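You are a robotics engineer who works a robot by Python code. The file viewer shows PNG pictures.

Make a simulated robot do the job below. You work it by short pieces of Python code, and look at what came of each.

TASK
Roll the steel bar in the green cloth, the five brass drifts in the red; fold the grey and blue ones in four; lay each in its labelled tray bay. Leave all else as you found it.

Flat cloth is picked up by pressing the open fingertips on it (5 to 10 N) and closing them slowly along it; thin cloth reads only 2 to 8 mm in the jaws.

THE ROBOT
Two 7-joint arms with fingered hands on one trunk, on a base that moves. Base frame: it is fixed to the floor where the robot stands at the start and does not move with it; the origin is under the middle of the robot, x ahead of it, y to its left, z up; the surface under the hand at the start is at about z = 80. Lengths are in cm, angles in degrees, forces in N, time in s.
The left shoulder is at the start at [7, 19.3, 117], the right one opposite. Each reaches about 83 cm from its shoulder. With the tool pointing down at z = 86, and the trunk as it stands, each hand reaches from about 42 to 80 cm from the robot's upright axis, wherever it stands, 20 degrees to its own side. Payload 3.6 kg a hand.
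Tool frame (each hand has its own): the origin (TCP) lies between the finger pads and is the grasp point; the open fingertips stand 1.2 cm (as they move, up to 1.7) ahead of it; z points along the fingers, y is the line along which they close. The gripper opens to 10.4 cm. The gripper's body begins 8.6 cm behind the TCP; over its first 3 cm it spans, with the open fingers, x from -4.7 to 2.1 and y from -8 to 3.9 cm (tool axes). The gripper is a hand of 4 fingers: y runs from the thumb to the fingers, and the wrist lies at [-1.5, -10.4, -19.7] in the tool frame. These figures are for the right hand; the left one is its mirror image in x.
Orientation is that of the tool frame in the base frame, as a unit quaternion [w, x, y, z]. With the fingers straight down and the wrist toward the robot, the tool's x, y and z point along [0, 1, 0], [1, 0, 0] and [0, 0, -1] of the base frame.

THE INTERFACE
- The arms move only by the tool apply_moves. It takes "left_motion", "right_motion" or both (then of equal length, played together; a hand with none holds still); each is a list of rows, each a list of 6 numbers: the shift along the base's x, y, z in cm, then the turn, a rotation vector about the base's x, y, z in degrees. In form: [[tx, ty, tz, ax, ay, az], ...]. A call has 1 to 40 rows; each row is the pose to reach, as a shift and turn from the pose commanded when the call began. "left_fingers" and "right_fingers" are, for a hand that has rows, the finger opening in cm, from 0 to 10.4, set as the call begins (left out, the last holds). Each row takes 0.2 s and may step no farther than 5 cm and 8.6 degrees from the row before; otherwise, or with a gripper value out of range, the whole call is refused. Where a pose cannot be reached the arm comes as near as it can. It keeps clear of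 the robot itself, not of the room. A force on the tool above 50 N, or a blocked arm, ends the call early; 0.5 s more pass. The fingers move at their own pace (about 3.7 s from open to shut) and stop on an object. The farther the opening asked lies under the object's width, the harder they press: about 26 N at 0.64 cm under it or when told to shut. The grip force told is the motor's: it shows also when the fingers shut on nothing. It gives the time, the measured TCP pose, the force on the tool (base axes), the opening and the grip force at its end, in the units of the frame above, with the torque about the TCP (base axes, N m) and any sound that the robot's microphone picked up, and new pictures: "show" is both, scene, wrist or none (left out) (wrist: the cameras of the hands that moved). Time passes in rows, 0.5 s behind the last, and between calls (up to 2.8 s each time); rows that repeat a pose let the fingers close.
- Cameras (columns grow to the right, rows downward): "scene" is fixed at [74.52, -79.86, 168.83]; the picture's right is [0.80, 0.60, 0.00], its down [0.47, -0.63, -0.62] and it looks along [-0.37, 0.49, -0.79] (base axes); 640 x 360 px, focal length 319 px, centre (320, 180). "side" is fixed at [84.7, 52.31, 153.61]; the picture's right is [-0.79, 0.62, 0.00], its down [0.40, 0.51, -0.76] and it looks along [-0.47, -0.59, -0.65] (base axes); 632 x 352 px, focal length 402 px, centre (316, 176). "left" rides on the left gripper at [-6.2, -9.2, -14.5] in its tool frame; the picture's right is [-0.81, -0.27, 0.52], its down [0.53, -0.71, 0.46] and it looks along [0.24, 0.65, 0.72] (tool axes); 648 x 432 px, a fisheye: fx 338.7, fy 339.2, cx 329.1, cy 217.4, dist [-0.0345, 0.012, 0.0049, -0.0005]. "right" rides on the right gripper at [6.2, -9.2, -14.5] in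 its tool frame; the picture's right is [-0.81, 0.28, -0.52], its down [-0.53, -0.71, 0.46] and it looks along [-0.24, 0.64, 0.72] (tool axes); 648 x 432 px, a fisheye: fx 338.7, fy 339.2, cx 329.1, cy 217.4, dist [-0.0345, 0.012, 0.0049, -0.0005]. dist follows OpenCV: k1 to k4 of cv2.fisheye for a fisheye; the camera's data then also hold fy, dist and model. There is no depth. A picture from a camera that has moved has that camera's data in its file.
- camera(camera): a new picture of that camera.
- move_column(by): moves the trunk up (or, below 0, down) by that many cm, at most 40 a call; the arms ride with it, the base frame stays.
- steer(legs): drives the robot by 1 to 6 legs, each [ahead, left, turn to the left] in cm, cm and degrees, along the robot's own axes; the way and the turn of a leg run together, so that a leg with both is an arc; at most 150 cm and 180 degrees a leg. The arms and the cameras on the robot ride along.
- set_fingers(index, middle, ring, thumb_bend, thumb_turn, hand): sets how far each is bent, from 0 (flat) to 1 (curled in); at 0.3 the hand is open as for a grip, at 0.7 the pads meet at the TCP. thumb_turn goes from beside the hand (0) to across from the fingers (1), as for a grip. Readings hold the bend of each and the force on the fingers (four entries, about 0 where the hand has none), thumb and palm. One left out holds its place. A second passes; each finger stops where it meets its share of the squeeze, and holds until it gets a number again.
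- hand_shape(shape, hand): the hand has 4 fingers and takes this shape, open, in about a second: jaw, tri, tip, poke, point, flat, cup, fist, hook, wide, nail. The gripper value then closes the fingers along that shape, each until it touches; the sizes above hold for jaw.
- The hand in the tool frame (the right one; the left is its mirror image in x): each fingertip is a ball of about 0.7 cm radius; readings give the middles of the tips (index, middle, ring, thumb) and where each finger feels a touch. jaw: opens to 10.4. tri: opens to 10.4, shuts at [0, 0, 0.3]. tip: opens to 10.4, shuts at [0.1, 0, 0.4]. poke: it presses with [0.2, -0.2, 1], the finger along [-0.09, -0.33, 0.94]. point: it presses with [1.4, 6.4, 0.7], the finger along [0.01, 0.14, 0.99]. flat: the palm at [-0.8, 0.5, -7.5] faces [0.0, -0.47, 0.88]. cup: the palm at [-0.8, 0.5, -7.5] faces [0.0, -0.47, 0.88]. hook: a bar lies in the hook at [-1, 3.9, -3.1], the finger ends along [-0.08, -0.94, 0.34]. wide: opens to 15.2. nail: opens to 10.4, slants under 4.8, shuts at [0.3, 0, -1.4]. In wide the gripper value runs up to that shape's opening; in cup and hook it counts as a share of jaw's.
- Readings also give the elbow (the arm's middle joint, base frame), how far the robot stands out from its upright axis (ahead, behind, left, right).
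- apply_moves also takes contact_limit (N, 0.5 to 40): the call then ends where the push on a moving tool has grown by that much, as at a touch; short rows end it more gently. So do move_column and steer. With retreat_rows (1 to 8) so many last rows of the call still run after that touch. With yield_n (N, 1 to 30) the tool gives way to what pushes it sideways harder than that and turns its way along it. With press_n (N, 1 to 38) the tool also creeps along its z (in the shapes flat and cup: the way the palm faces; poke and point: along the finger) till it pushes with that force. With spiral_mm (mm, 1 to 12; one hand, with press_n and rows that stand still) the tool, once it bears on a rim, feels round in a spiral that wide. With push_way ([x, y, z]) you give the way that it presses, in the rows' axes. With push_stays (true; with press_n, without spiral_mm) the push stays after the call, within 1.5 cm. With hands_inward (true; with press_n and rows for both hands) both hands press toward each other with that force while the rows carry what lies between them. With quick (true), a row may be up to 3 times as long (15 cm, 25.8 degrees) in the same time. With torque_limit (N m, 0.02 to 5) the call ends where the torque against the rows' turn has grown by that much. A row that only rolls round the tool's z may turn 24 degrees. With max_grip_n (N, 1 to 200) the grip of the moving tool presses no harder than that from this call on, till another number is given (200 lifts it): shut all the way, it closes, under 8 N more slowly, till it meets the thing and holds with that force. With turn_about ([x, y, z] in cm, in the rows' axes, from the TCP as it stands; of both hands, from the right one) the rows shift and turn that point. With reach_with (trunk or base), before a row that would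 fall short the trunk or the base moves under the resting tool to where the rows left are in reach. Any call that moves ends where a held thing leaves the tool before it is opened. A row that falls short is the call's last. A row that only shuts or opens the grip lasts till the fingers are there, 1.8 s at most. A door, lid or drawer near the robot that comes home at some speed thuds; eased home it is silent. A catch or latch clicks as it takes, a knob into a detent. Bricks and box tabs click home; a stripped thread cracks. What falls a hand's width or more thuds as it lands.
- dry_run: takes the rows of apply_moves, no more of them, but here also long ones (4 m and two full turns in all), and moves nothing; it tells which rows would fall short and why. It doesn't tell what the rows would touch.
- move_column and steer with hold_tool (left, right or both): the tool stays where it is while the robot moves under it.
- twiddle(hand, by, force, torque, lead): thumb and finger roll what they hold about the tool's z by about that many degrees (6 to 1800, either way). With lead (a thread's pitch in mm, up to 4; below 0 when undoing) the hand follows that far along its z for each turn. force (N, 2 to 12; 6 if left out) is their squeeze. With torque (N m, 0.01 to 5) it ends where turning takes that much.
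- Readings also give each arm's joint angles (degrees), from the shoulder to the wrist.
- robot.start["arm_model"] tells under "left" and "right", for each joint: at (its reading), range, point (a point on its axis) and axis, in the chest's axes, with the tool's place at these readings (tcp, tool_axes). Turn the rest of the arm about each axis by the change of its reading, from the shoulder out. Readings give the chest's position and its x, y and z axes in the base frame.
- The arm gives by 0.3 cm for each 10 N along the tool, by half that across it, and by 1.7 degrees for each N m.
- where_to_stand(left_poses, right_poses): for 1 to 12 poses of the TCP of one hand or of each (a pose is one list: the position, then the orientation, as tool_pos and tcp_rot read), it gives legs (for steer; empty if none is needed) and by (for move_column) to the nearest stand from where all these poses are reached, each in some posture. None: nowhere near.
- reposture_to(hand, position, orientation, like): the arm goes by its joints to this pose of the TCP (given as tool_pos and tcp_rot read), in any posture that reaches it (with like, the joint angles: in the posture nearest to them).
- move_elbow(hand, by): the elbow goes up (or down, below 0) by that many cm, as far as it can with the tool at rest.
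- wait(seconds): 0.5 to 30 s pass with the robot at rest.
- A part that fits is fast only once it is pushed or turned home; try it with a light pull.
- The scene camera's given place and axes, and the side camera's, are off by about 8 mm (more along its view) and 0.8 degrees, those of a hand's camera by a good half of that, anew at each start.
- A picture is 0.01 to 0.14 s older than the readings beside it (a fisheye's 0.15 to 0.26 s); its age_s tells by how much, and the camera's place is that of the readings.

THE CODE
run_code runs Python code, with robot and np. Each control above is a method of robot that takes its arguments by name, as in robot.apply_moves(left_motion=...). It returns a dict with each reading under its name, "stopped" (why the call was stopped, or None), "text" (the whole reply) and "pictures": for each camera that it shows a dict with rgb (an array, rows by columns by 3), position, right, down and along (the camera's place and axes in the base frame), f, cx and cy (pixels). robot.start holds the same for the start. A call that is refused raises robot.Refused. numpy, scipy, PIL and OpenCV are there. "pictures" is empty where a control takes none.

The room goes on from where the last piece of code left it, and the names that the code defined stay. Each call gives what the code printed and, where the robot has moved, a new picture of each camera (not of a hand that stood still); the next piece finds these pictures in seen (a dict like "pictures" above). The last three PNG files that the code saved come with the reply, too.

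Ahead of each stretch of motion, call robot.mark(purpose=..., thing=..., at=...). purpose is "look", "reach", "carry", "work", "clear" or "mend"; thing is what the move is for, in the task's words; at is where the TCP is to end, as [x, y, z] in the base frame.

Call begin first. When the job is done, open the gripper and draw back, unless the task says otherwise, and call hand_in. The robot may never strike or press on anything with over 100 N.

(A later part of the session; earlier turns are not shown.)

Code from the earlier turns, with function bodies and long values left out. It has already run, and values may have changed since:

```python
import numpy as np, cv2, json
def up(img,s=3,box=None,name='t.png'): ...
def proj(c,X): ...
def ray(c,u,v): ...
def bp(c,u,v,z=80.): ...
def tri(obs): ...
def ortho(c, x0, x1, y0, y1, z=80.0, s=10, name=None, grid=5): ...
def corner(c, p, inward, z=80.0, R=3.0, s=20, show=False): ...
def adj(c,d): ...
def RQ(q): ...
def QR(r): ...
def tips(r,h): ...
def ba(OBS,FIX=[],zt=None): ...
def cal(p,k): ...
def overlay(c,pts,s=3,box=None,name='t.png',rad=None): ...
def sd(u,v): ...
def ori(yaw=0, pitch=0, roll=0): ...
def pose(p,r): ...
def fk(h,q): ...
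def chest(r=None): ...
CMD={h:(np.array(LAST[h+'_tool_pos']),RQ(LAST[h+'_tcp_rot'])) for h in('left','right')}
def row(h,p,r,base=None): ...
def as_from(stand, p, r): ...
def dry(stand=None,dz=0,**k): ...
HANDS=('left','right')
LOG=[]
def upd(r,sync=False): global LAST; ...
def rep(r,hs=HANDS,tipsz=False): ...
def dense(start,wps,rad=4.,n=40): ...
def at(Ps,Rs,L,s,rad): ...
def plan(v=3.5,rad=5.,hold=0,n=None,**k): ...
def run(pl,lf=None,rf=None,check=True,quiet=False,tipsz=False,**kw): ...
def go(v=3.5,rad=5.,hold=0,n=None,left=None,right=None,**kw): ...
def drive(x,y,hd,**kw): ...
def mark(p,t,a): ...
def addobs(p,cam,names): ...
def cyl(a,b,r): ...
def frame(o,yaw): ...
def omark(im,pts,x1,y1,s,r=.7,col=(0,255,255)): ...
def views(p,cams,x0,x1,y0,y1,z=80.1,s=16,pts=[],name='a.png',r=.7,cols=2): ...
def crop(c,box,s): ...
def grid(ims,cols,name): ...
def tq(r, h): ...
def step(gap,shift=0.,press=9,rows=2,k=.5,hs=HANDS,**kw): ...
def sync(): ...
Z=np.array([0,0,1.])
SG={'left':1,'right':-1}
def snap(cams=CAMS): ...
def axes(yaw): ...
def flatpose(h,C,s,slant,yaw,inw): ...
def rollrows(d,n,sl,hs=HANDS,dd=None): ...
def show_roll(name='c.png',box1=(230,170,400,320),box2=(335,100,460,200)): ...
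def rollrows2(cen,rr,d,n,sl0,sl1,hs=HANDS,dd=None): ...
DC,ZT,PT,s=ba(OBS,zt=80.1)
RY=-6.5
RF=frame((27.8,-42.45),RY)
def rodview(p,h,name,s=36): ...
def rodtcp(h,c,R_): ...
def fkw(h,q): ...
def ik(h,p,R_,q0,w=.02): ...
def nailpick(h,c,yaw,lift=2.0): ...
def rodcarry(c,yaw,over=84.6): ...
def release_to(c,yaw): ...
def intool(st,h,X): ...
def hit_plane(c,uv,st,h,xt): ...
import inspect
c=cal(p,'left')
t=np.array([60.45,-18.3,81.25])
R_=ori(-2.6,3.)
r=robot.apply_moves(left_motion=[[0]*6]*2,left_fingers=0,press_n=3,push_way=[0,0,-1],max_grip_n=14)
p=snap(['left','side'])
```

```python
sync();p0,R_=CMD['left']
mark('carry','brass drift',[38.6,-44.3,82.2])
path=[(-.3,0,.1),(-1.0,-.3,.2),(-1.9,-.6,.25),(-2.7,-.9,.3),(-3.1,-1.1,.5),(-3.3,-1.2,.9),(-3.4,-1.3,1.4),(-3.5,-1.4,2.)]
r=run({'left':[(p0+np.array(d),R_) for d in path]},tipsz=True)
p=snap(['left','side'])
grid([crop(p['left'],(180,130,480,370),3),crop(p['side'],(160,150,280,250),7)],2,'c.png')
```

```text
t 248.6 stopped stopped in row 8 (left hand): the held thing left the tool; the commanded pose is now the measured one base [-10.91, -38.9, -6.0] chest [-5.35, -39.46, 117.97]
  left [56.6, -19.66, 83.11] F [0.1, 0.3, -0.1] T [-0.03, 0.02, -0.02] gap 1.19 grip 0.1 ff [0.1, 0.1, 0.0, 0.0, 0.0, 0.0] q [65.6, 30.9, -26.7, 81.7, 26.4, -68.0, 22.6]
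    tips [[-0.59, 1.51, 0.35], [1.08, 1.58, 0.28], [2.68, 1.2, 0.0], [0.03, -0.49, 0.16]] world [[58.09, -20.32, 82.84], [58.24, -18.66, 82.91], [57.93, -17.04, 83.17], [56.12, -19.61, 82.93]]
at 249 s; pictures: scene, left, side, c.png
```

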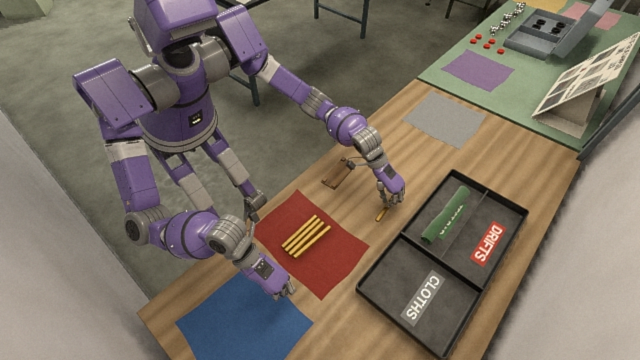

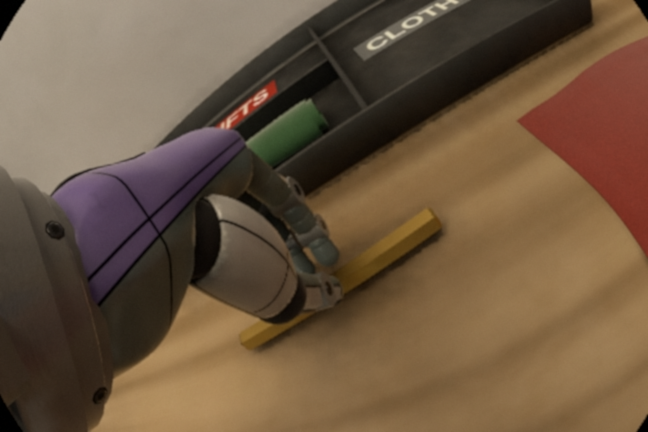

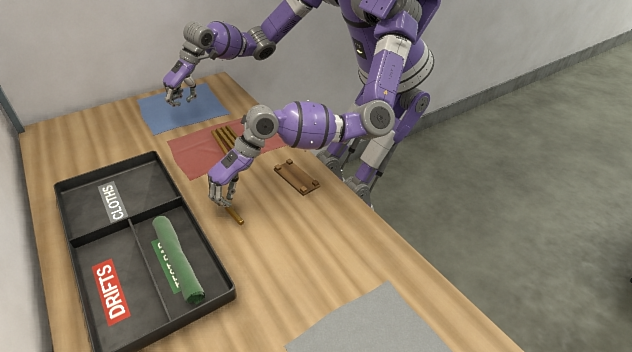

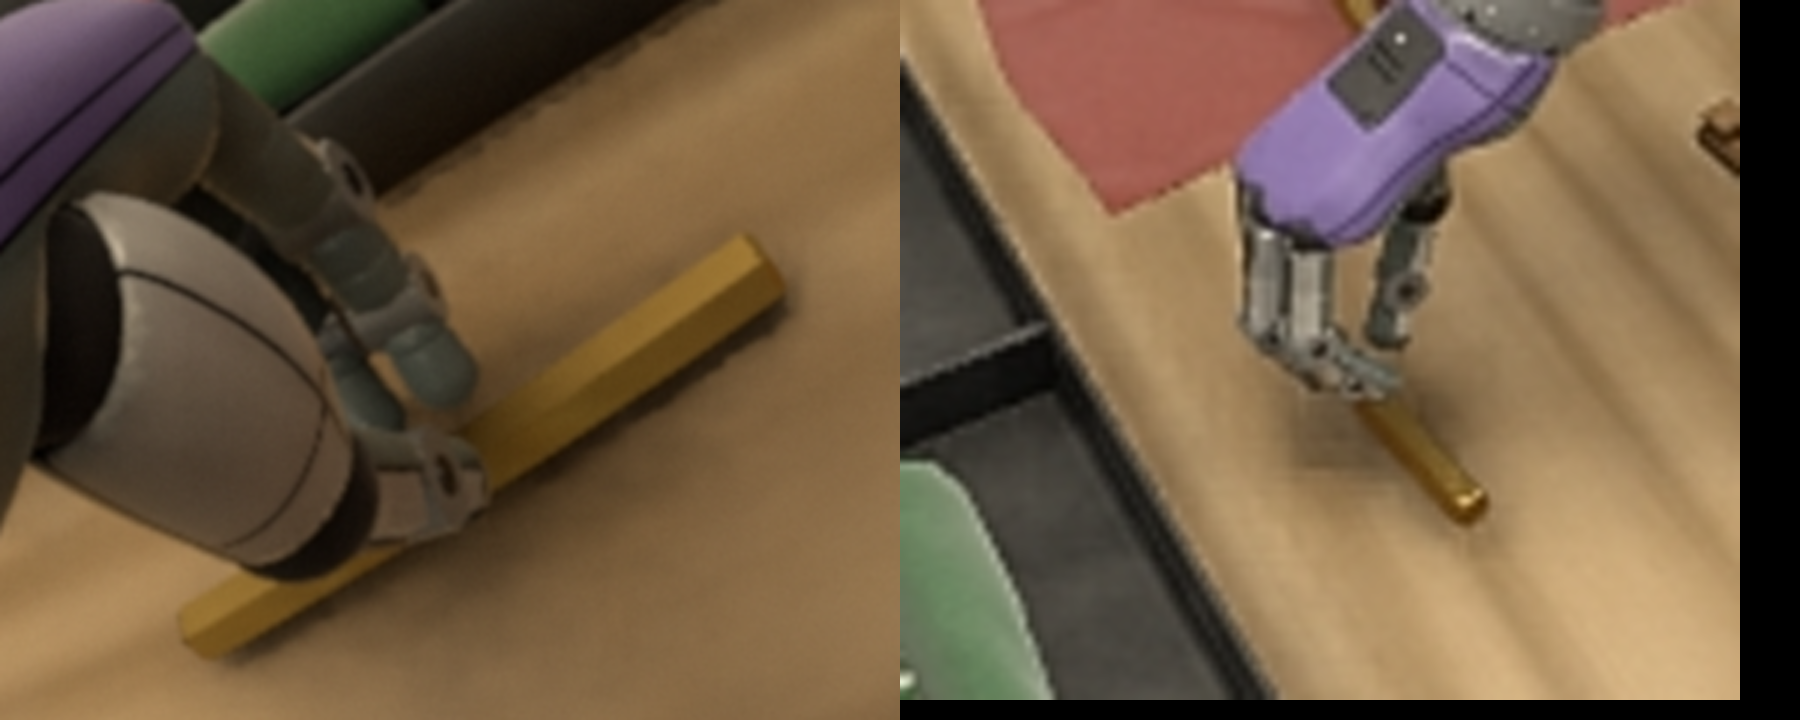

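```python
p=snap();c=cal(p,'left')
a=bp(c,(180+762/3),(130+268/3),80.7);b=bp(c,180+203/3,130+632/3,80.7);print(a,b,(a+b)/2,np.degrees(np.arctan2(-(b-a)[0],(b-a)[1])))
views(p,['scene','side','left'],48,66,-30,-8,z=80.7,s=25,pts=[a,b],name='v.png',cols=3,r=.3)
views(p,['scene','side','right'],24,52,-58,-30,z=80.8,s=22,pts=[],name='w.png',cols=3,r=.3)
```

```text
[ 57.62115215 -26.50063936  80.7       ] [ 57.4856511  -11.94367594  80.7       ] [ 57.55340163 -19.22215765  80.7       ] 0.5333127637747874
at 249 s; pictures: v.png, w.png
```

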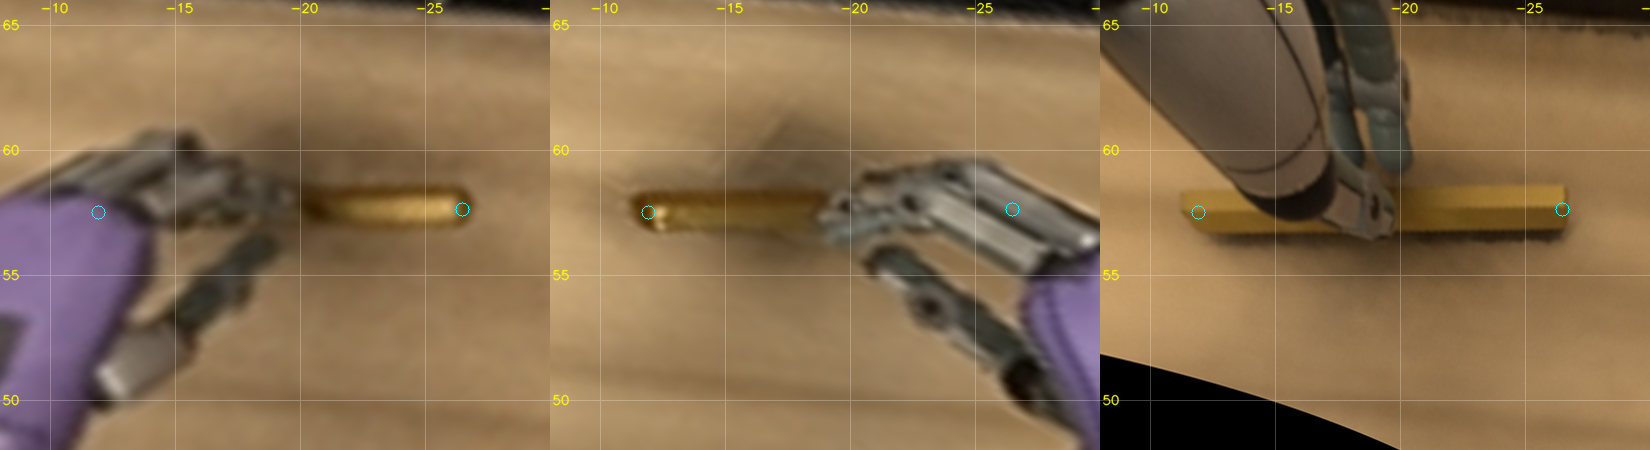

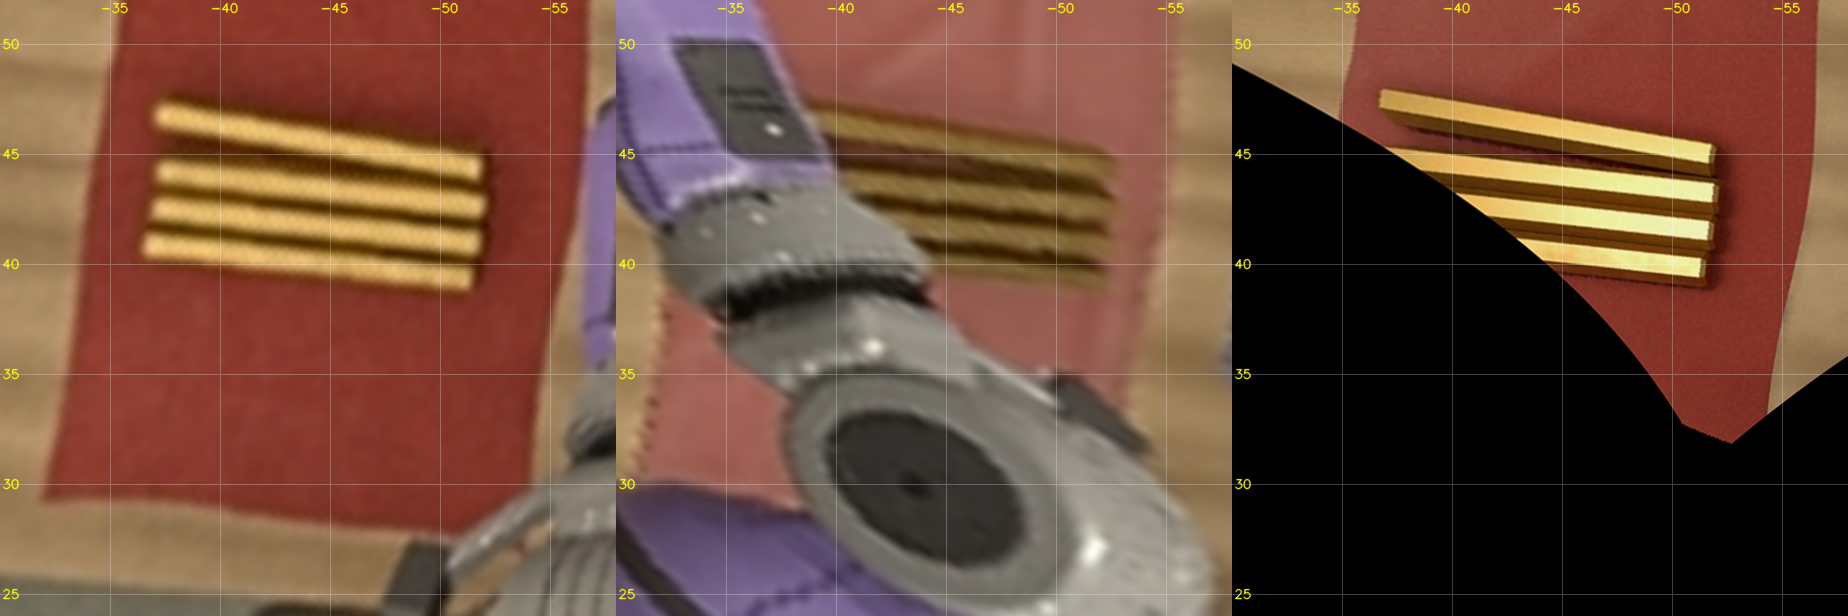

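```python
D3=np.array([57.6,-19.25,80.7]);R_=ori(.5)
t=np.array([D3[0],D3[1],80.6])-R_.apply([-.24,-.05,0])
mark('mend','brass drift',t-1.3*Z)
r=robot.hand_shape(shape='nail',hand='left');upd(r,True)
r=go(left=[(t,R_)],n=14,lf=2.4,tipsz=True)
p=snap(['left','side'])
grid([crop(p['left'],(180,130,480,370),3),crop(p['side'],(170,150,290,250),7)],2,'c.png')
```

```text
t 252.9 stopped None base [-10.91, -38.9, -6.0] chest [-5.34, -39.47, 117.97]
  left [57.65, -19.03, 80.64] F [0.2, 0.2, 0.0] T [-0.03, 0.02, -0.01] gap 2.34 grip 0.1 ff [0.0, 0.1, 0.0, 0.1, 0.0, 0.0] q [67.7, 28.2, -27.3, 73.5, 25.2, -66.3, 22.7]
    tips [[-0.27, 1.89, -1.43], [0.84, -0.35, -4.66], [2.47, -0.63, -5.5], [-0.21, -1.97, -1.5]] world [[59.54, -19.29, 82.08], [57.28, -18.19, 85.3], [56.98, -16.56, 86.13], [55.67, -19.25, 82.13]]
at 253 s; pictures: scene, left, side, c.png
```

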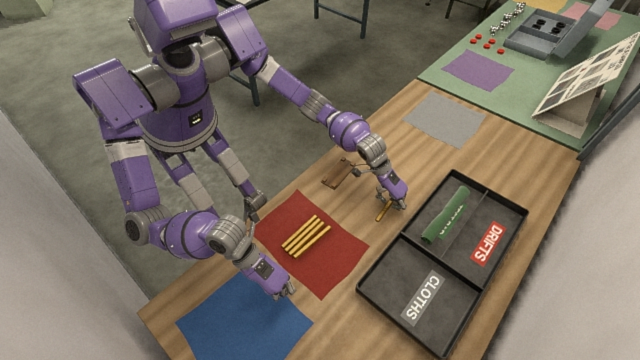

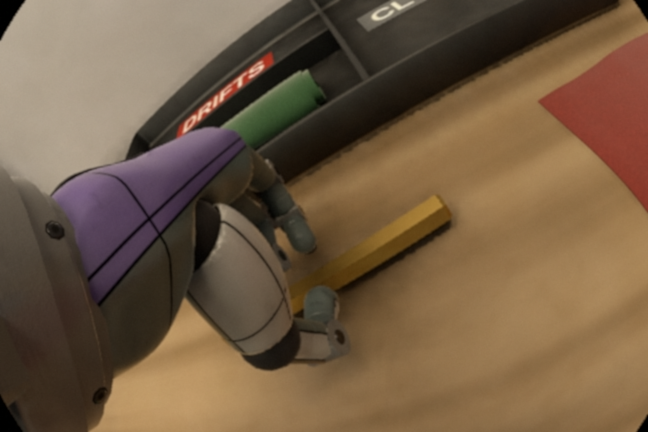

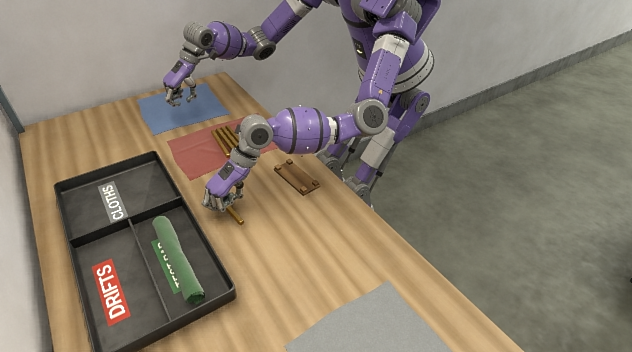

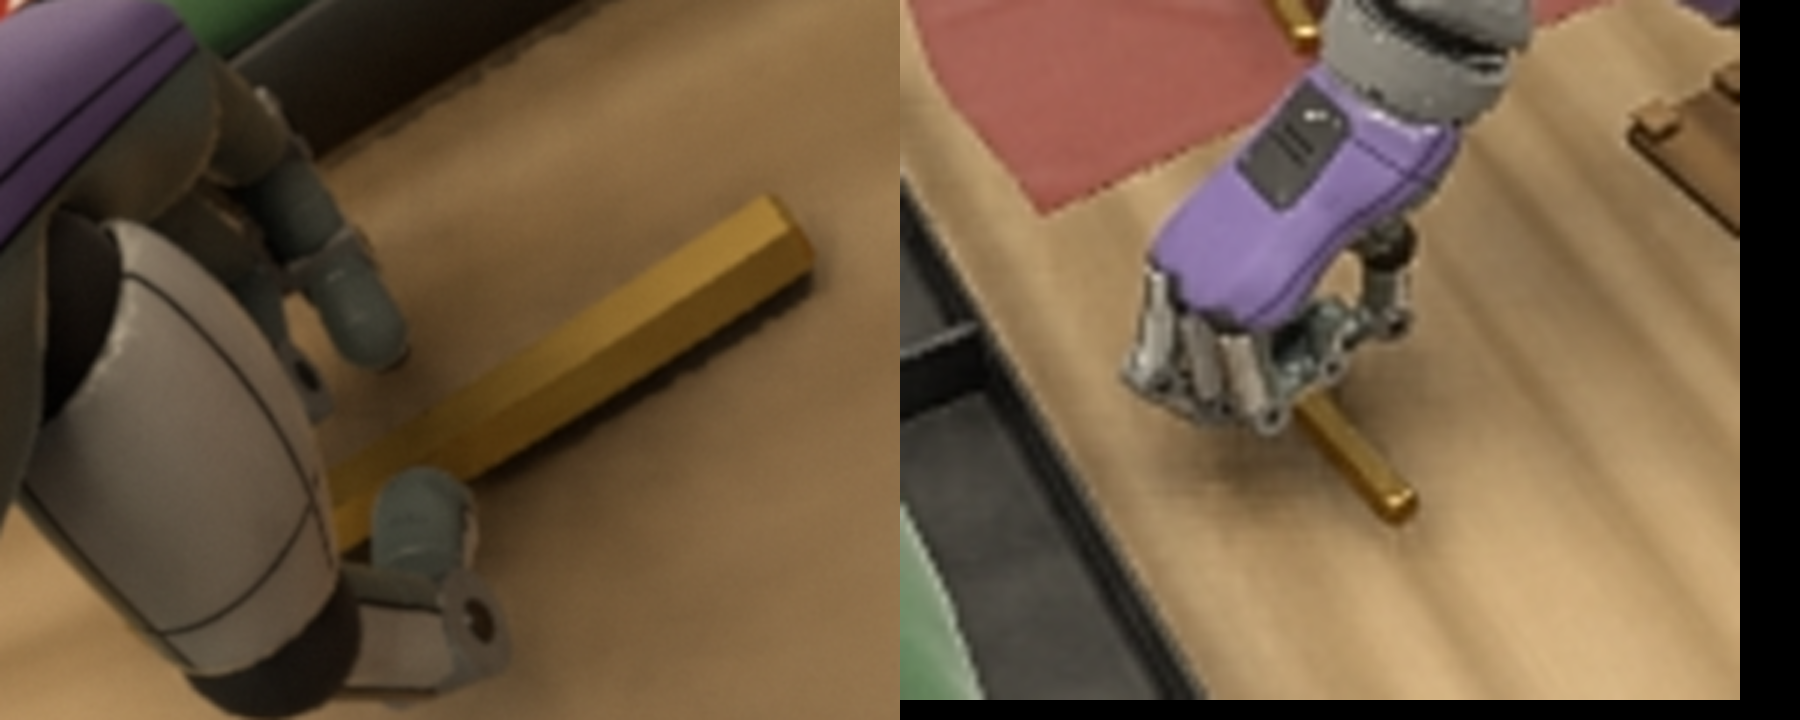

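```python
mark('reach','brass drift',[57.6,-19.0,79.3])
nailpick('left',D3,.5)
r=rodcarry([42.85,-44.5,82.75],-5.5,over=83.3)
p=snap()
T=tips(r,'left')[[0,3]]
views(p,['left','right','scene'],36,51,-55,-34,z=81.45,s=30,pts=T,name='w.png',cols=3,r=.3)
grid([crop(p['left'],(130,100,530,400),2.4),crop(p['right'],(0,60,300,360),2.4)],2,'c.png')
```

```text
t 254.6 stopped None base [-10.91, -38.9, -6.0] chest [-5.35, -39.46, 117.97]
  left [57.69, -19.03, 79.28] F [0.3, 0.5, 0.8] T [-0.06, 0.05, -0.03] gap 2.34 grip 0.0 ff [0.1, 0.0, 0.1, 0.0, 0.6, 0.0] q [67.0, 27.6, -27.5, 71.6, 24.7, -64.1, 22.5]
t 257.0 stopped None base [-10.91, -38.9, -6.0] chest [-5.38, -39.47, 117.97]
  left [57.63, -18.96, 79.24] F [-0.4, 0.6, 3.1] T [-0.07, -0.01, -0.01] gap 1.19 grip 7.7 ff [10.3, 0.0, 0.0, 0.1, 8.5, 0.0] q [66.9, 27.7, -27.4, 71.7, 24.7, -64.0, 22.5]
t 258.0 stopped None base [-10.91, -38.9, -6.0] chest [-5.32, -39.46, 117.97]
  left [57.7, -19.0, 81.13] F [0.0, 0.2, -2.0] T [-0.03, 0.01, -0.01] gap 0.9 grip 8.2 ff [6.5, 0.0, 0.0, 0.0, 6.7, 0.0] q [68.3, 28.0, -27.1, 73.5, 25.0, -67.7, 22.9]
    tips [[-0.26, 1.05, -1.38], [0.8, -0.32, -5.78], [2.47, -0.38, -6.54], [-0.19, -1.39, -1.57]] world [[58.76, -19.25, 82.5], [57.4, -18.2, 86.91], [57.32, -16.54, 87.67], [56.32, -19.21, 82.71]]
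t 261.1 stopped None base [-10.91, -38.9, -6.0] chest [-5.34, -39.46, 118.0]
  left [42.98, -44.28, 81.21] F [0.3, 0.4, -2.1] T [-0.05, 0.04, -0.02] gap 0.9 grip 8.0 ff [6.6, 0.0, 0.0, 0.1, 6.6, 0.0] q [59.5, 8.7, -44.9, 98.7, 2.2, -89.0, 45.7]
    tips [[-0.26, 1.05, -1.38], [0.8, -0.32, -5.78], [2.47, -0.38, -6.54], [-0.19, -1.39, -1.57]] world [[44.0, -44.64, 82.59], [42.75, -43.46, 86.99], [42.85, -41.79, 87.75], [41.58, -44.34, 82.78]]
at 261 s; pictures: scene, left, side, w.png, c.png
```

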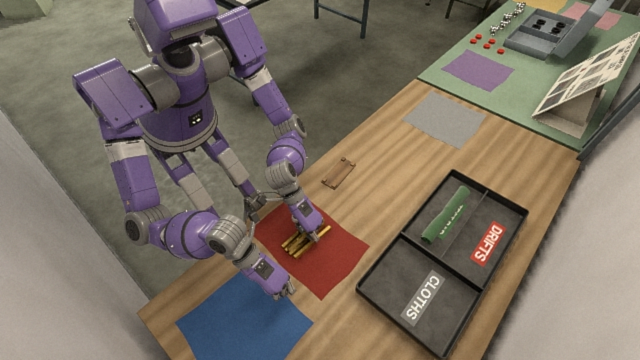

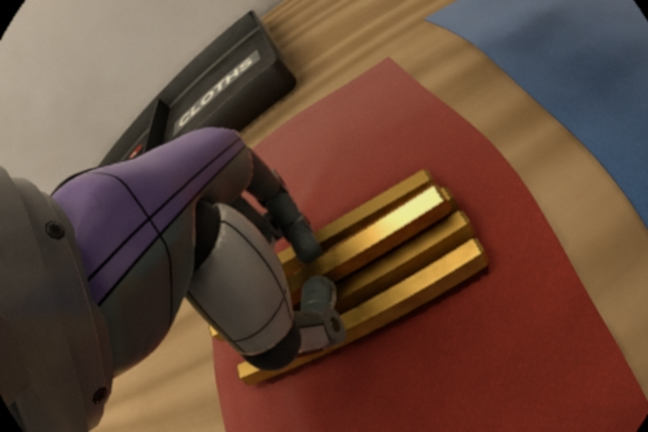

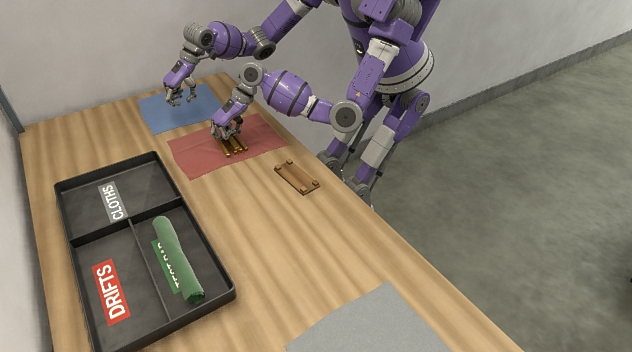

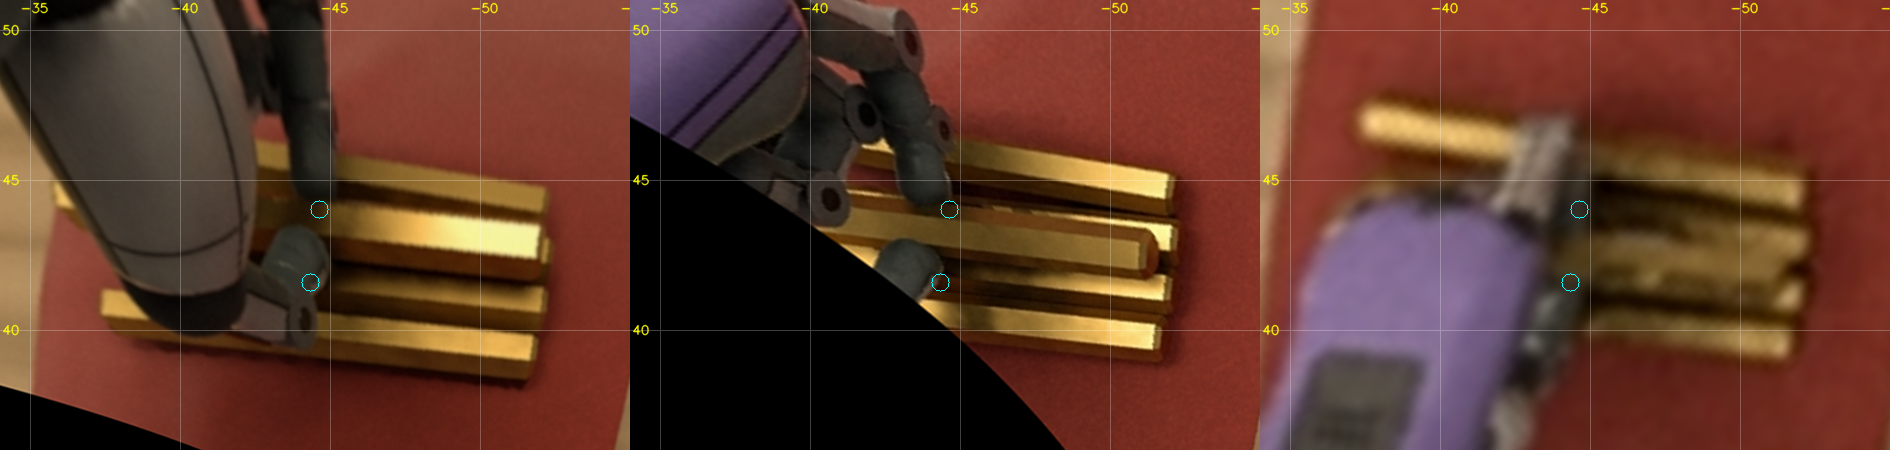

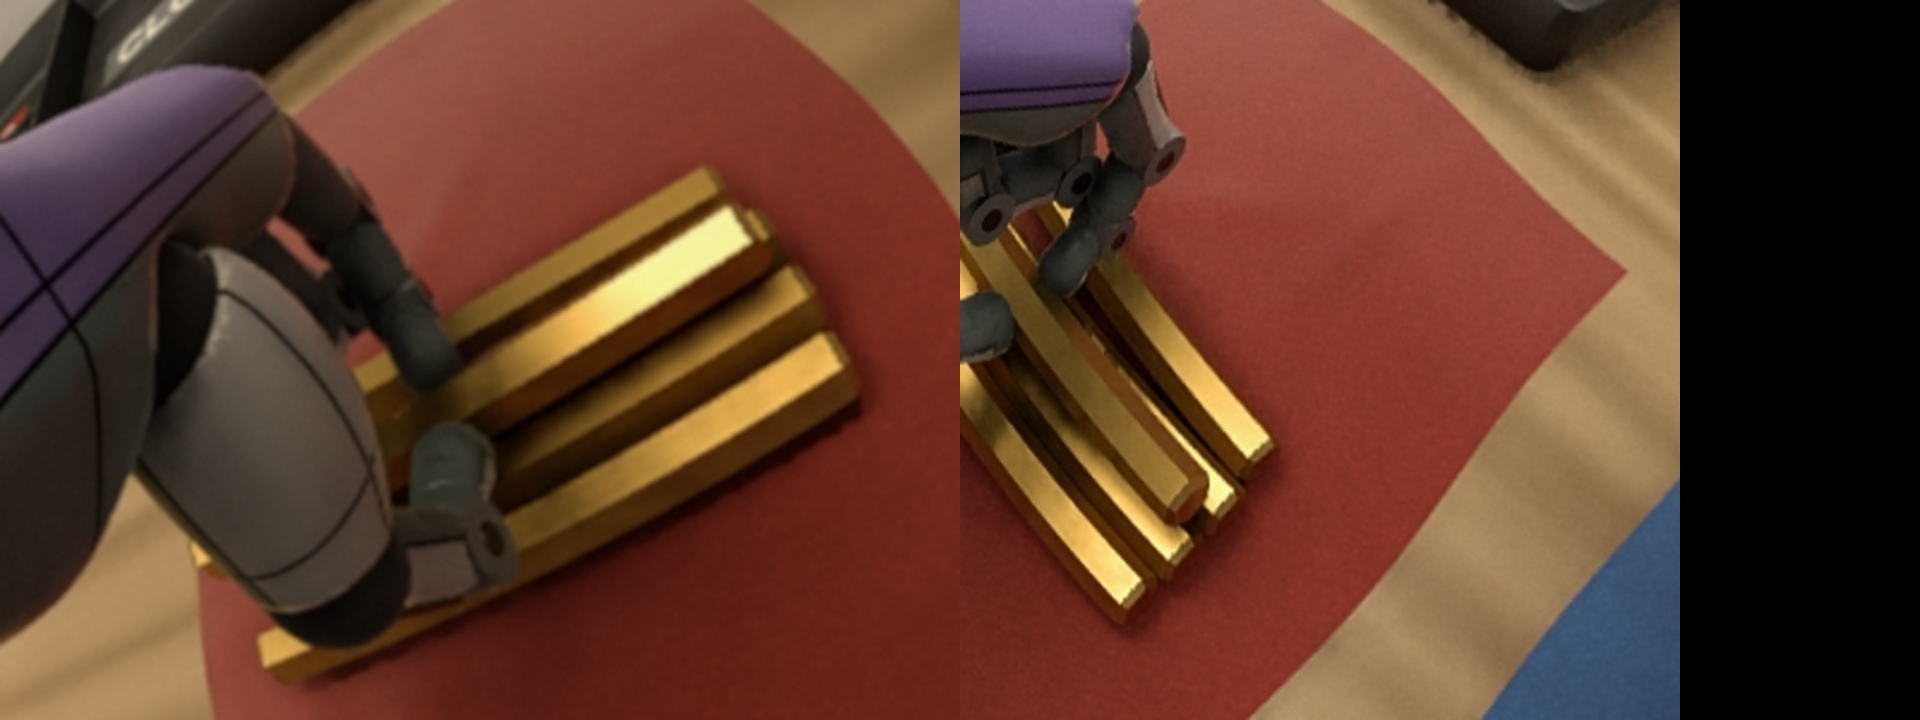

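```python
p0,R_=CMD['left']
r=run({'left':[(p0+np.array([-.08,0,-z]),R_) for z in (.2,.35,.5,.6)]},contact_limit=1.6,tipsz=True,check=False)
mark('clear','brass drift',CMD['left'][0]+3*Z)
r=go(left=[CMD['left']],n=1,hold=1,lf=2.2,check=False,tipsz=True)
p=snap()
grid([crop(p['left'],(130,100,530,400),2.4),crop(p['right'],(0,60,300,360),2.4)],2,'c.png')
```

```text
t 262.3 stopped stopped in row 4 (left hand): the force on the tool changed by as much as was asked; the commanded pose now lies on the row's line, as far along as the tool got base [-10.91, -38.9, -6.0] chest [-5.34, -39.46, 117.99]
  left [42.88, -44.26, 80.98] F [0.2, 0.4, -1.9] T [-0.04, 0.02, -0.02] gap 0.9 grip 7.7 ff [6.9, 0.1, 0.1, 0.0, 6.8, 0.0] q [59.2, 8.8, -44.9, 98.8, 2.0, -88.7, 45.7]
    tips [[-0.26, 1.05, -1.38], [0.8, -0.32, -5.78], [2.47, -0.38, -6.54], [-0.19, -1.39, -1.57]] world [[43.9, -44.62, 82.36], [42.65, -43.44, 86.76], [42.75, -41.77, 87.52], [41.48, -44.32, 82.55]]
t 263.7 stopped None base [-10.91, -38.9, -6.0] chest [-5.35, -39.46, 118.0]
  left [42.89, -44.27, 80.95] F [0.3, 0.5, 0.0] T [-0.06, 0.05, -0.04] gap 2.09 grip 0.0 ff [0.0, 0.0, 0.0, 0.0, 0.1, 0.0] q [59.2, 8.8, -44.9, 98.7, 2.0, -88.6, 45.7]
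    tips [[-0.16, 1.83, -1.25], [0.89, -0.42, -4.76], [2.49, -0.71, -5.63], [-0.23, -1.82, -1.36]] world [[44.7, -44.61, 82.19], [42.57, -43.34, 85.71], [42.44, -41.72, 86.58], [41.06, -44.32, 82.32]]
at 264 s; pictures: scene, left, side, c.png
```

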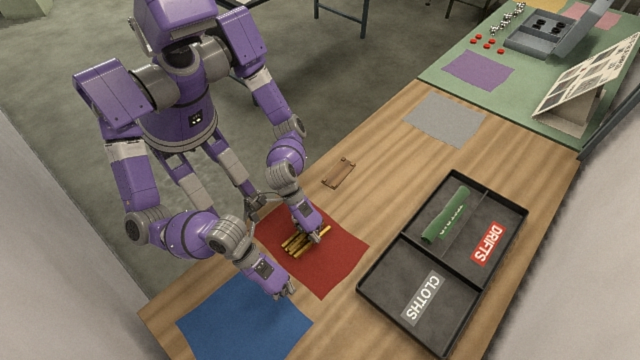

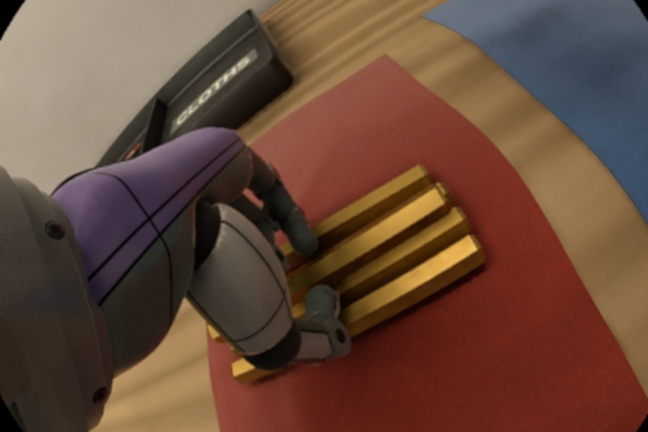

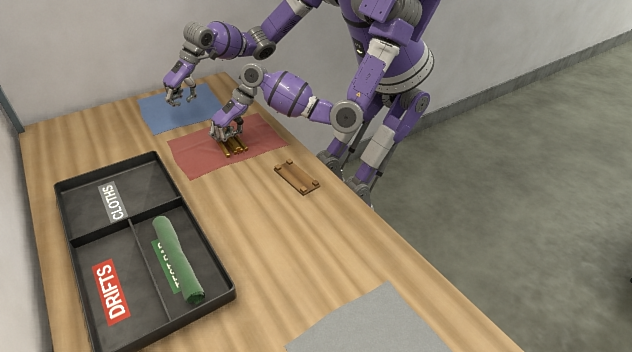

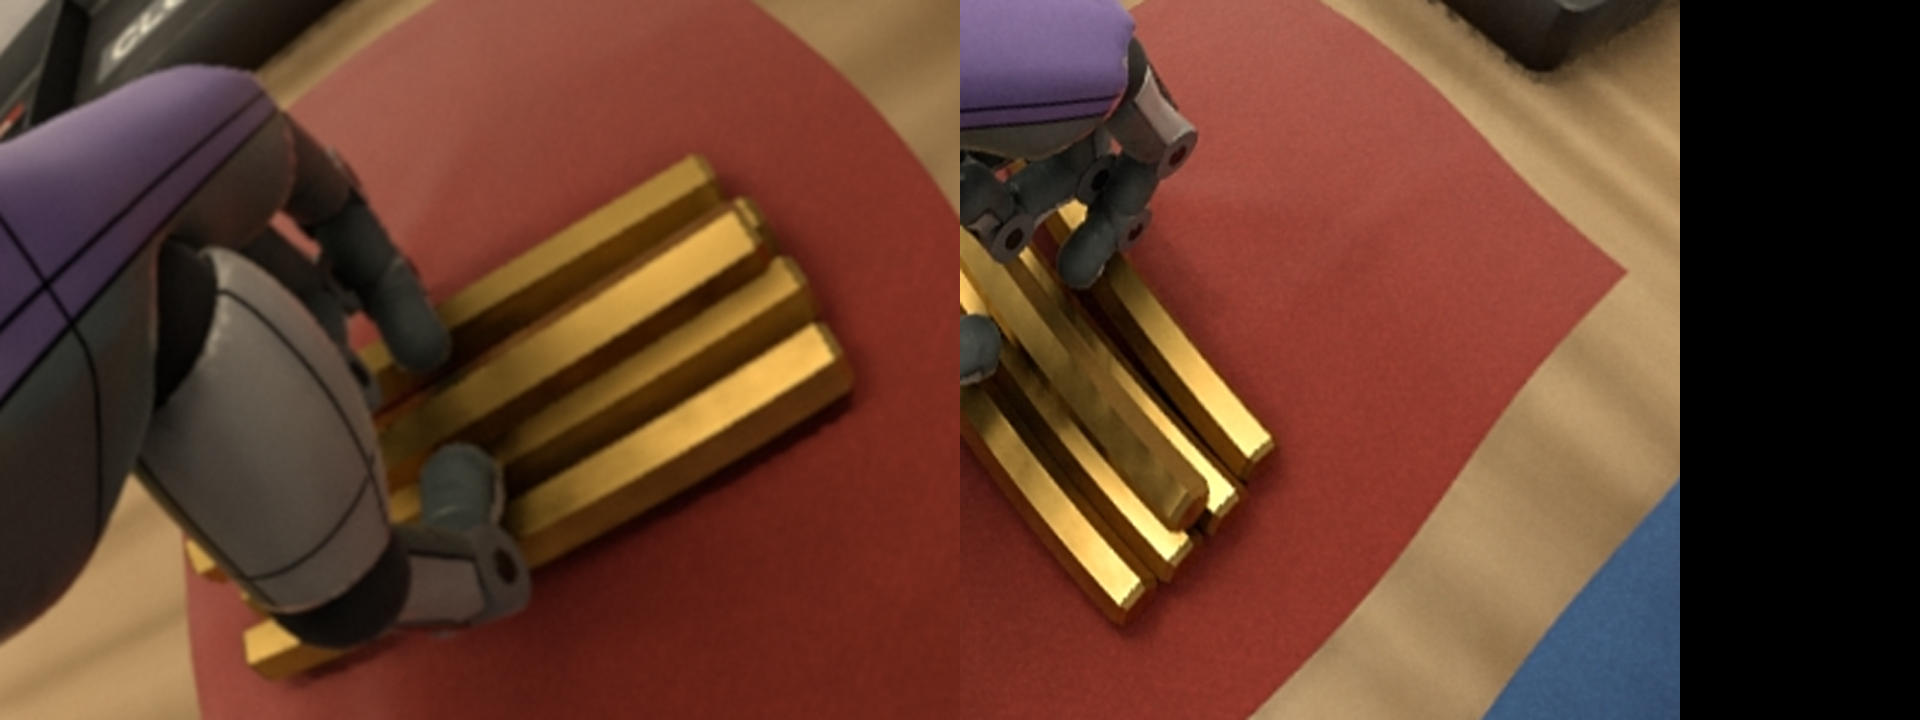

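```python
for r in LOG:
    if 'time' in r and 40<r['time']<175:
        s='%.1f'%r['time']
        for h in HANDS:
            T=np.array(r[h+'_fingertips'])
            s+=' |%s %s F%s g%.2f/%.0f'%(h[0],np.round(r[h+'_tool_pos'],1).tolist(),r[h+'_contact_force'],r[h+'_finger_gap'],r[h+'_finger_force'])
        print(s)
print(PT)
print({k:v['range'] for k,v in enumerate(robot.start['arm_model']['left']['joints'])} if 'joints' in robot.start['arm_model']['left'] else robot.start['arm_model']['left'])
```

```text
43.0 |l [38.2, 15.3, 81.2] F[-0.3, 0.5, 9.8] g4.39/0 |r [36.5, -2.5, 81.2] F[1.1, 0.6, 8.6] g4.54/0
43.3 |l [38.2, 15.3, 81.2] F[-0.2, 0.7, 9.6] g4.39/0 |r [36.5, -2.5, 81.2] F[1.0, 0.5, 8.5] g4.54/0
44.6 |l [38.2, 15.3, 81.2] F[-0.5, 0.0, 7.2] g5.26/4 |r [36.4, -2.6, 81.2] F[-0.1, 0.6, 7.2] g5.08/0
49.9 |l [38.2, 15.3, 81.2] F[1.0, 0.2, 8.0] g0.22/26 |r [36.4, -2.5, 80.8] F[1.5, 1.1, 7.3] g0.00/26
52.6 |l [38.2, 15.4, 81.2] F[0.0, 1.7, 8.5] g0.11/26 |r [36.6, -2.5, 82.6] F[-0.2, 0.2, 0.1] g0.00/3
54.1 |l [38.2, 15.4, 81.2] F[-0.2, 1.6, 8.6] g0.11/26 |r [36.6, -2.5, 82.6] F[-0.2, 0.1, 0.1] g3.13/0
55.8 |l [38.2, 15.3, 81.2] F[-0.1, 1.7, 8.2] g0.07/26 |r [35.7, -1.7, 81.2] F[0.5, -0.3, 3.9] g2.45/3
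58.2 |l [38.2, 15.4, 81.2] F[0.0, 1.5, 8.6] g0.07/25 |r [35.8, -1.7, 81.1] F[2.2, 0.4, 4.9] g1.66/8
60.8 |l [40.0, 15.1, 84.5] F[0.0, 0.2, 0.0] g0.00/11 |r [37.4, -2.1, 84.6] F[-0.1, 0.2, 0.5] g0.58/11
68.1 |l [49.2, 13.6, 82.6] F[0.0, 0.2, -0.1] g0.00/11 |r [46.5, -3.5, 82.6] F[-0.2, 0.2, 0.5] g0.58/11
70.4 |l [49.1, 13.6, 82.0] F[0.3, 0.2, 0.2] g0.00/11 |r [46.6, -3.5, 81.8] F[-0.3, 0.0, 0.2] g0.58/12
72.8 |l [49.6, 13.5, 82.0] F[-0.1, 0.0, 0.0] g2.30/0 |r [47.1, -3.6, 81.8] F[-0.2, 0.0, 0.3] g2.34/0
74.1 |l [49.9, 13.5, 85.4] F[-0.1, 0.3, -0.2] g2.30/0 |r [47.4, -3.6, 85.3] F[-0.3, 0.0, 0.1] g2.34/0
76.4 |l [38.4, 13.4, 83.5] F[-0.1, 0.3, 0.1] g2.30/0 |r [35.5, -0.4, 83.6] F[-0.1, 0.1, 0.1] g2.34/0
77.3 |l [38.4, 13.4, 83.5] F[-0.1, 0.1, 0.1] g9.61/0 |r [35.5, -0.4, 83.6] F[-0.1, 0.1, 0.1] g2.34/0
78.2 |l [38.4, 13.4, 83.5] F[-0.2, 0.1, 0.2] g9.61/0 |r [35.5, -0.4, 83.6] F[0.0, 0.2, 0.2] g9.61/0
79.6 |l [38.2, 12.3, 79.4] F[0.2, 0.0, 0.2] g9.61/0 |r [35.9, 0.4, 79.3] F[-0.2, 0.1, 0.3] g9.61/0
81.0 |l [38.1, 12.3, 77.8] F[0.0, 0.0, 0.0] g9.61/0 |r [35.9, 0.4, 77.7] F[-0.4, 0.3, 0.3] g9.61/0
82.7 |l [38.1, 12.2, 77.3] F[0.7, -0.3, 3.0] g9.61/0 |r [36.0, 0.5, 77.6] F[1.3, 0.0, 8.3] g0.00/0
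85.8 |l [35.8, 12.7, 77.7] F[0.8, -0.4, 4.3] g9.61/0 |r [33.7, 0.8, 77.7] F[2.0, 0.4, 5.6] g0.00/0
89.5 |l [41.6, 11.5, 76.8] F[-1.5, -0.2, 6.8] g0.00/0 |r [39.4, -0.2, 76.9] F[-1.5, 0.3, 4.2] g0.00/0
98.7 |l [47.9, 10.4, 76.6] F[0.1, 0.9, 4.1] g0.00/0 |r [45.6, -1.4, 76.7] F[0.2, -0.5, 3.0] g0.00/0
103.5 |l [41.5, 12.0, 79.2] F[0.0, 0.3, 0.0] g0.00/0 |r [39.2, -0.4, 79.3] F[-0.3, 0.1, -0.1] g0.00/0
105.0 |l [41.5, 11.8, 77.0] F[1.1, 0.1, 4.1] g9.61/0 |r [39.3, -0.5, 77.1] F[1.3, -0.1, 4.8] g0.00/0
110.9 |l [54.6, 9.4, 76.6] F[-0.1, -0.5, 2.6] g0.00/0 |r [52.4, -2.8, 76.8] F[-0.6, 0.5, 3.9] g0.00/0
113.0 |l [46.7, 11.1, 78.8] F[0.2, 0.1, -0.2] g0.00/0 |r [44.4, -1.7, 78.8] F[-0.4, 0.0, 0.2] g0.00/0
114.7 |l [44.6, 11.5, 77.1] F[0.5, 0.4, 3.8] g0.00/0 |r [42.3, -1.2, 77.2] F[0.3, -0.4, 6.5] g0.00/0
120.8 |l [59.0, 8.7, 76.7] F[0.3, -0.3, 4.9] g9.61/0 |r [56.7, -3.7, 76.9] F[-0.7, 1.3, 6.5] g0.00/0
122.3 |l [59.1, 8.8, 79.0] F[0.1, 0.2, 0.2] g9.61/0 |r [56.6, -3.9, 79.0] F[-0.3, 0.0, 0.2] g0.00/0
125.4 |l [36.3, 29.2, 87.0] F[0.2, -0.1, 0.2] g9.61/0 |r [57.8, 2.4, 88.0] F[-0.5, 0.1, 0.0] g0.00/0
126.3 |l [36.3, 29.2, 87.0] F[0.2, 0.2, 0.1] g9.79/0 |r [57.8, 2.3, 88.0] F[-0.4, 0.1, 0.1] g0.00/0
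127.3 |l [36.3, 29.2, 87.0] F[0.3, 0.0, 0.1] g10.40/0 |r [57.8, 2.3, 88.0] F[-0.5, 0.1, 0.0] g9.94/0
128.2 |l [36.3, 29.2, 87.0] F[0.2, 0.0, 0.1] g10.19/0 |r [57.8, 2.3, 88.0] F[-0.5, 0.1, 0.2] g10.33/0
130.7 |l [36.2, 29.2, 83.2] F[0.3, 0.0, 0.3] g2.38/0 |r [57.7, 3.0, 84.4] F[-0.4, -0.1, 0.0] g5.36/0
131.3 |l [36.2, 29.2, 83.2] F[0.2, -0.1, 0.4] g2.45/0 |r [57.7, 3.0, 84.4] F[-0.5, 0.0, 0.2] g5.36/0
132.7 |l [36.1, 29.4, 79.7] F[0.2, -0.1, 0.1] g2.45/0 |r [57.7, 3.0, 81.3] F[-0.4, 0.3, 0.2] g5.36/0
134.0 |l [36.0, 29.4, 79.3] F[0.3, -0.3, 1.9] g2.56/0 |r [57.7, 3.0, 81.3] F[-0.4, 0.3, 0.2] g5.36/0
136.9 |l [36.1, 29.4, 79.2] F[0.0, 0.5, 3.4] g1.26/8 |r [57.7, 3.0, 81.3] F[-0.3, 0.1, 0.3] g5.36/0
139.4 |l [36.1, 29.4, 79.2] F[0.5, 0.4, 3.1] g1.26/8 |r [57.7, 2.9, 81.3] F[-0.2, -1.1, 2.4] g1.08/24
141.5 |l [36.1, 29.4, 82.3] F[0.2, 0.2, -2.3] g1.04/8 |r [57.8, 3.0, 84.2] F[-0.4, 0.1, -7.7] g0.50/24
145.4 |l [31.5, 51.2, 90.0] F[0.4, -0.1, -2.0] g0.97/8 |r [56.8, -1.0, 89.6] F[-0.4, -0.1, -7.7] g0.50/24
148.1 |l [50.0, 40.3, 90.0] F[0.2, 0.1, -1.9] g0.97/8 |r [76.8, -11.0, 89.6] F[-0.4, 0.2, -7.5] g0.50/24
151.3 |l [50.0, 40.3, 90.0] F[0.3, 0.0, -1.9] g0.94/8 |r [74.9, -11.3, 82.5] F[-0.3, 0.1, -7.4] g0.50/24
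152.9 |l [50.0, 40.3, 90.0] F[0.3, -0.1, -1.9] g0.94/8 |r [74.8, -11.2, 81.9] F[-0.2, 0.4, -5.0] g0.50/24
153.8 |l [50.0, 40.3, 90.0] F[0.3, -0.1, -1.9] g0.90/8 |r [74.8, -11.2, 81.9] F[0.3, 0.6, -2.0] g0.50/24
157.0 |l [50.0, 40.3, 90.0] F[0.2, 0.0, -1.9] g0.90/8 |r [74.8, -11.2, 81.9] F[-0.9, 0.4, 0.2] g5.04/0
161.4 |l [50.0, 40.3, 90.0] F[0.3, 0.0, -1.8] g0.94/8 |r [55.3, 18.8, 84.9] F[-0.4, 0.2, 0.0] g4.97/0
162.3 |l [50.0, 40.3, 90.0] F[0.1, 0.0, -1.9] g0.94/8 |r [55.3, 18.8, 84.9] F[-0.4, 0.2, 0.0] g10.33/0
166.7 |l [50.0, 40.3, 90.0] F[0.2, 0.2, -2.0] g0.94/8 |r [55.3, 19.0, 82.6] F[-0.5, 0.1, 0.1] g2.30/0
168.0 |l [50.0, 40.3, 90.0] F[0.3, 0.2, -2.1] g0.94/9 |r [55.4, 18.9, 79.6] F[-0.3, 0.2, 0.0] g2.30/0
169.0 |l [50.0, 40.3, 90.0] F[0.2, 0.2, -2.1] g0.94/8 |r [55.5, 18.9, 79.3] F[-0.3, 0.0, 3.5] g2.34/0
171.3 |l [50.0, 40.3, 90.0] F[0.2, 0.1, -2.0] g0.94/8 |r [55.4, 18.9, 79.4] F[-0.2, 1.1, 3.3] g1.26/8
172.8 |l [50.0, 40.3, 90.0] F[0.2, 0.1, -2.2] g0.94/8 |r [55.4, 18.8, 82.4] F[-0.5, 0.0, -2.2] g0.90/8
{'blue0': array([ 59.99434324, -62.96390339]), 'blue1': array([ 56.25305632, -88.70510178]), 'blue2': array([ 30.46881311, -84.65219512]), 'blue3': array([ 34.14844745, -58.90655868]), 'green0': array([63.0708047 , 16.57601838]), 'green1': array([60.43044833, -9.24773059]), 'green2': array([30.64479807, -5.74291871]), 'green3': array([33.3276229, 19.949293 ]), 'grey0': array([68.6941686 , 46.72892661]), 'grey1': array([67.43017903, 20.77713566]), 'grey2': array([41.10757286, 22.47244064]), 'grey3': array([42.59126488, 48.80570201]), 'red0': array([ 60.41930238, -35.14769551]), 'red1': array([ 58.0943634 , -57.09782343]), 'red2': array([ 26.64328697, -53.5226397 ]), 'red3': array([ 28.95443251, -31.53882483])}
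{'at': [51.6, 57.99, -8.81, 113.51, 51.76, -83.16, 24.57], 'range': [[-66.0, 170.0], [-23.0, 147.0], [-147.0, 147.0], [2.0, 144.0], [-164.0, 164.0], [-115.0, 115.0], [-172.0, 172.0]], 'point': [[2.0, 12.46, 0.0], [2.0, 19.26, 0.0], [5.89, 27.2, -3.08], [17.05, 45.48, -8.25], [23.51, 43.85, -1.25], [33.12, 35.77, 13.78], [38.1, 35.77, 11.45]], 'axis': [[0.0, -1.0, 0.0], [0.6212, 0.0, 0.7837], [-0.4154, -0.8479, 0.3293], [0.5615, -0.5239, -0.6405], [-0.4905, 0.4127, -0.7675], [-0.1758, -0.9095, -0.3766], [-0.9059, -0.0003, 0.4236]], 'slides': [False, False, False, False, False, False, False], 'tcp': [51.59, 34.27, 1.25], 'tool_axes': [[-0.0003, 1.0, 0.0], [0.8834, 0.0003, 0.4685], [0.4685, 0.0001, -0.8834]]}
at 264 s; pictures: none, as the robot has not moved
```

```python
U,W=axes(RY);BY=RY
def pinchpose(h,u,z,w=8.8,wc=0.,pitch=.2,inw=6,F=None,yaw=None):
    F=F or RF;yaw=RY if yaw is None else yaw
    return F(u,wc+w*SG[h],z),ori(yaw-inw*SG[h],pitch)
print(SG)
seq=[(5,85),(3.7,81.2),(2.5,81.2),(10,90),(16,87),(21,81.5),(28.5,84),(28.5,81.2),(17,91),(8,81.5),(3,81.5)]
o=dry(**{h:[pinchpose(h,u,z) for u,z in seq] for h in HANDS})
p=snap()
views(p,['scene','side','left'],22,40,-58,-28,z=80.1,s=20,pts=[RF(0,0,80),RF(0,11,80),RF(0,-11,80),RF(0,8.8,80),RF(0,-8.8,80)],name='w.png',cols=3,r=.3)
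```

```text
{'left': 1, 'right': -1}
every row is in reach
left fingertips at the last pose, as now bent (base frame): [[33.5, -34.7, 82.8], [31.6, -33.1, 86.3], [31.6, -31.5, 87.1], [29.9, -33.9, 82.9]]
right fingertips at the last pose, as now bent (base frame): [[31.6, -51.3, 82.8], [29.3, -52.4, 86.2], [29.0, -54.0, 87.0], [28.0, -51.2, 83.0]]
at 264 s; pictures: scene, side, w.png
```

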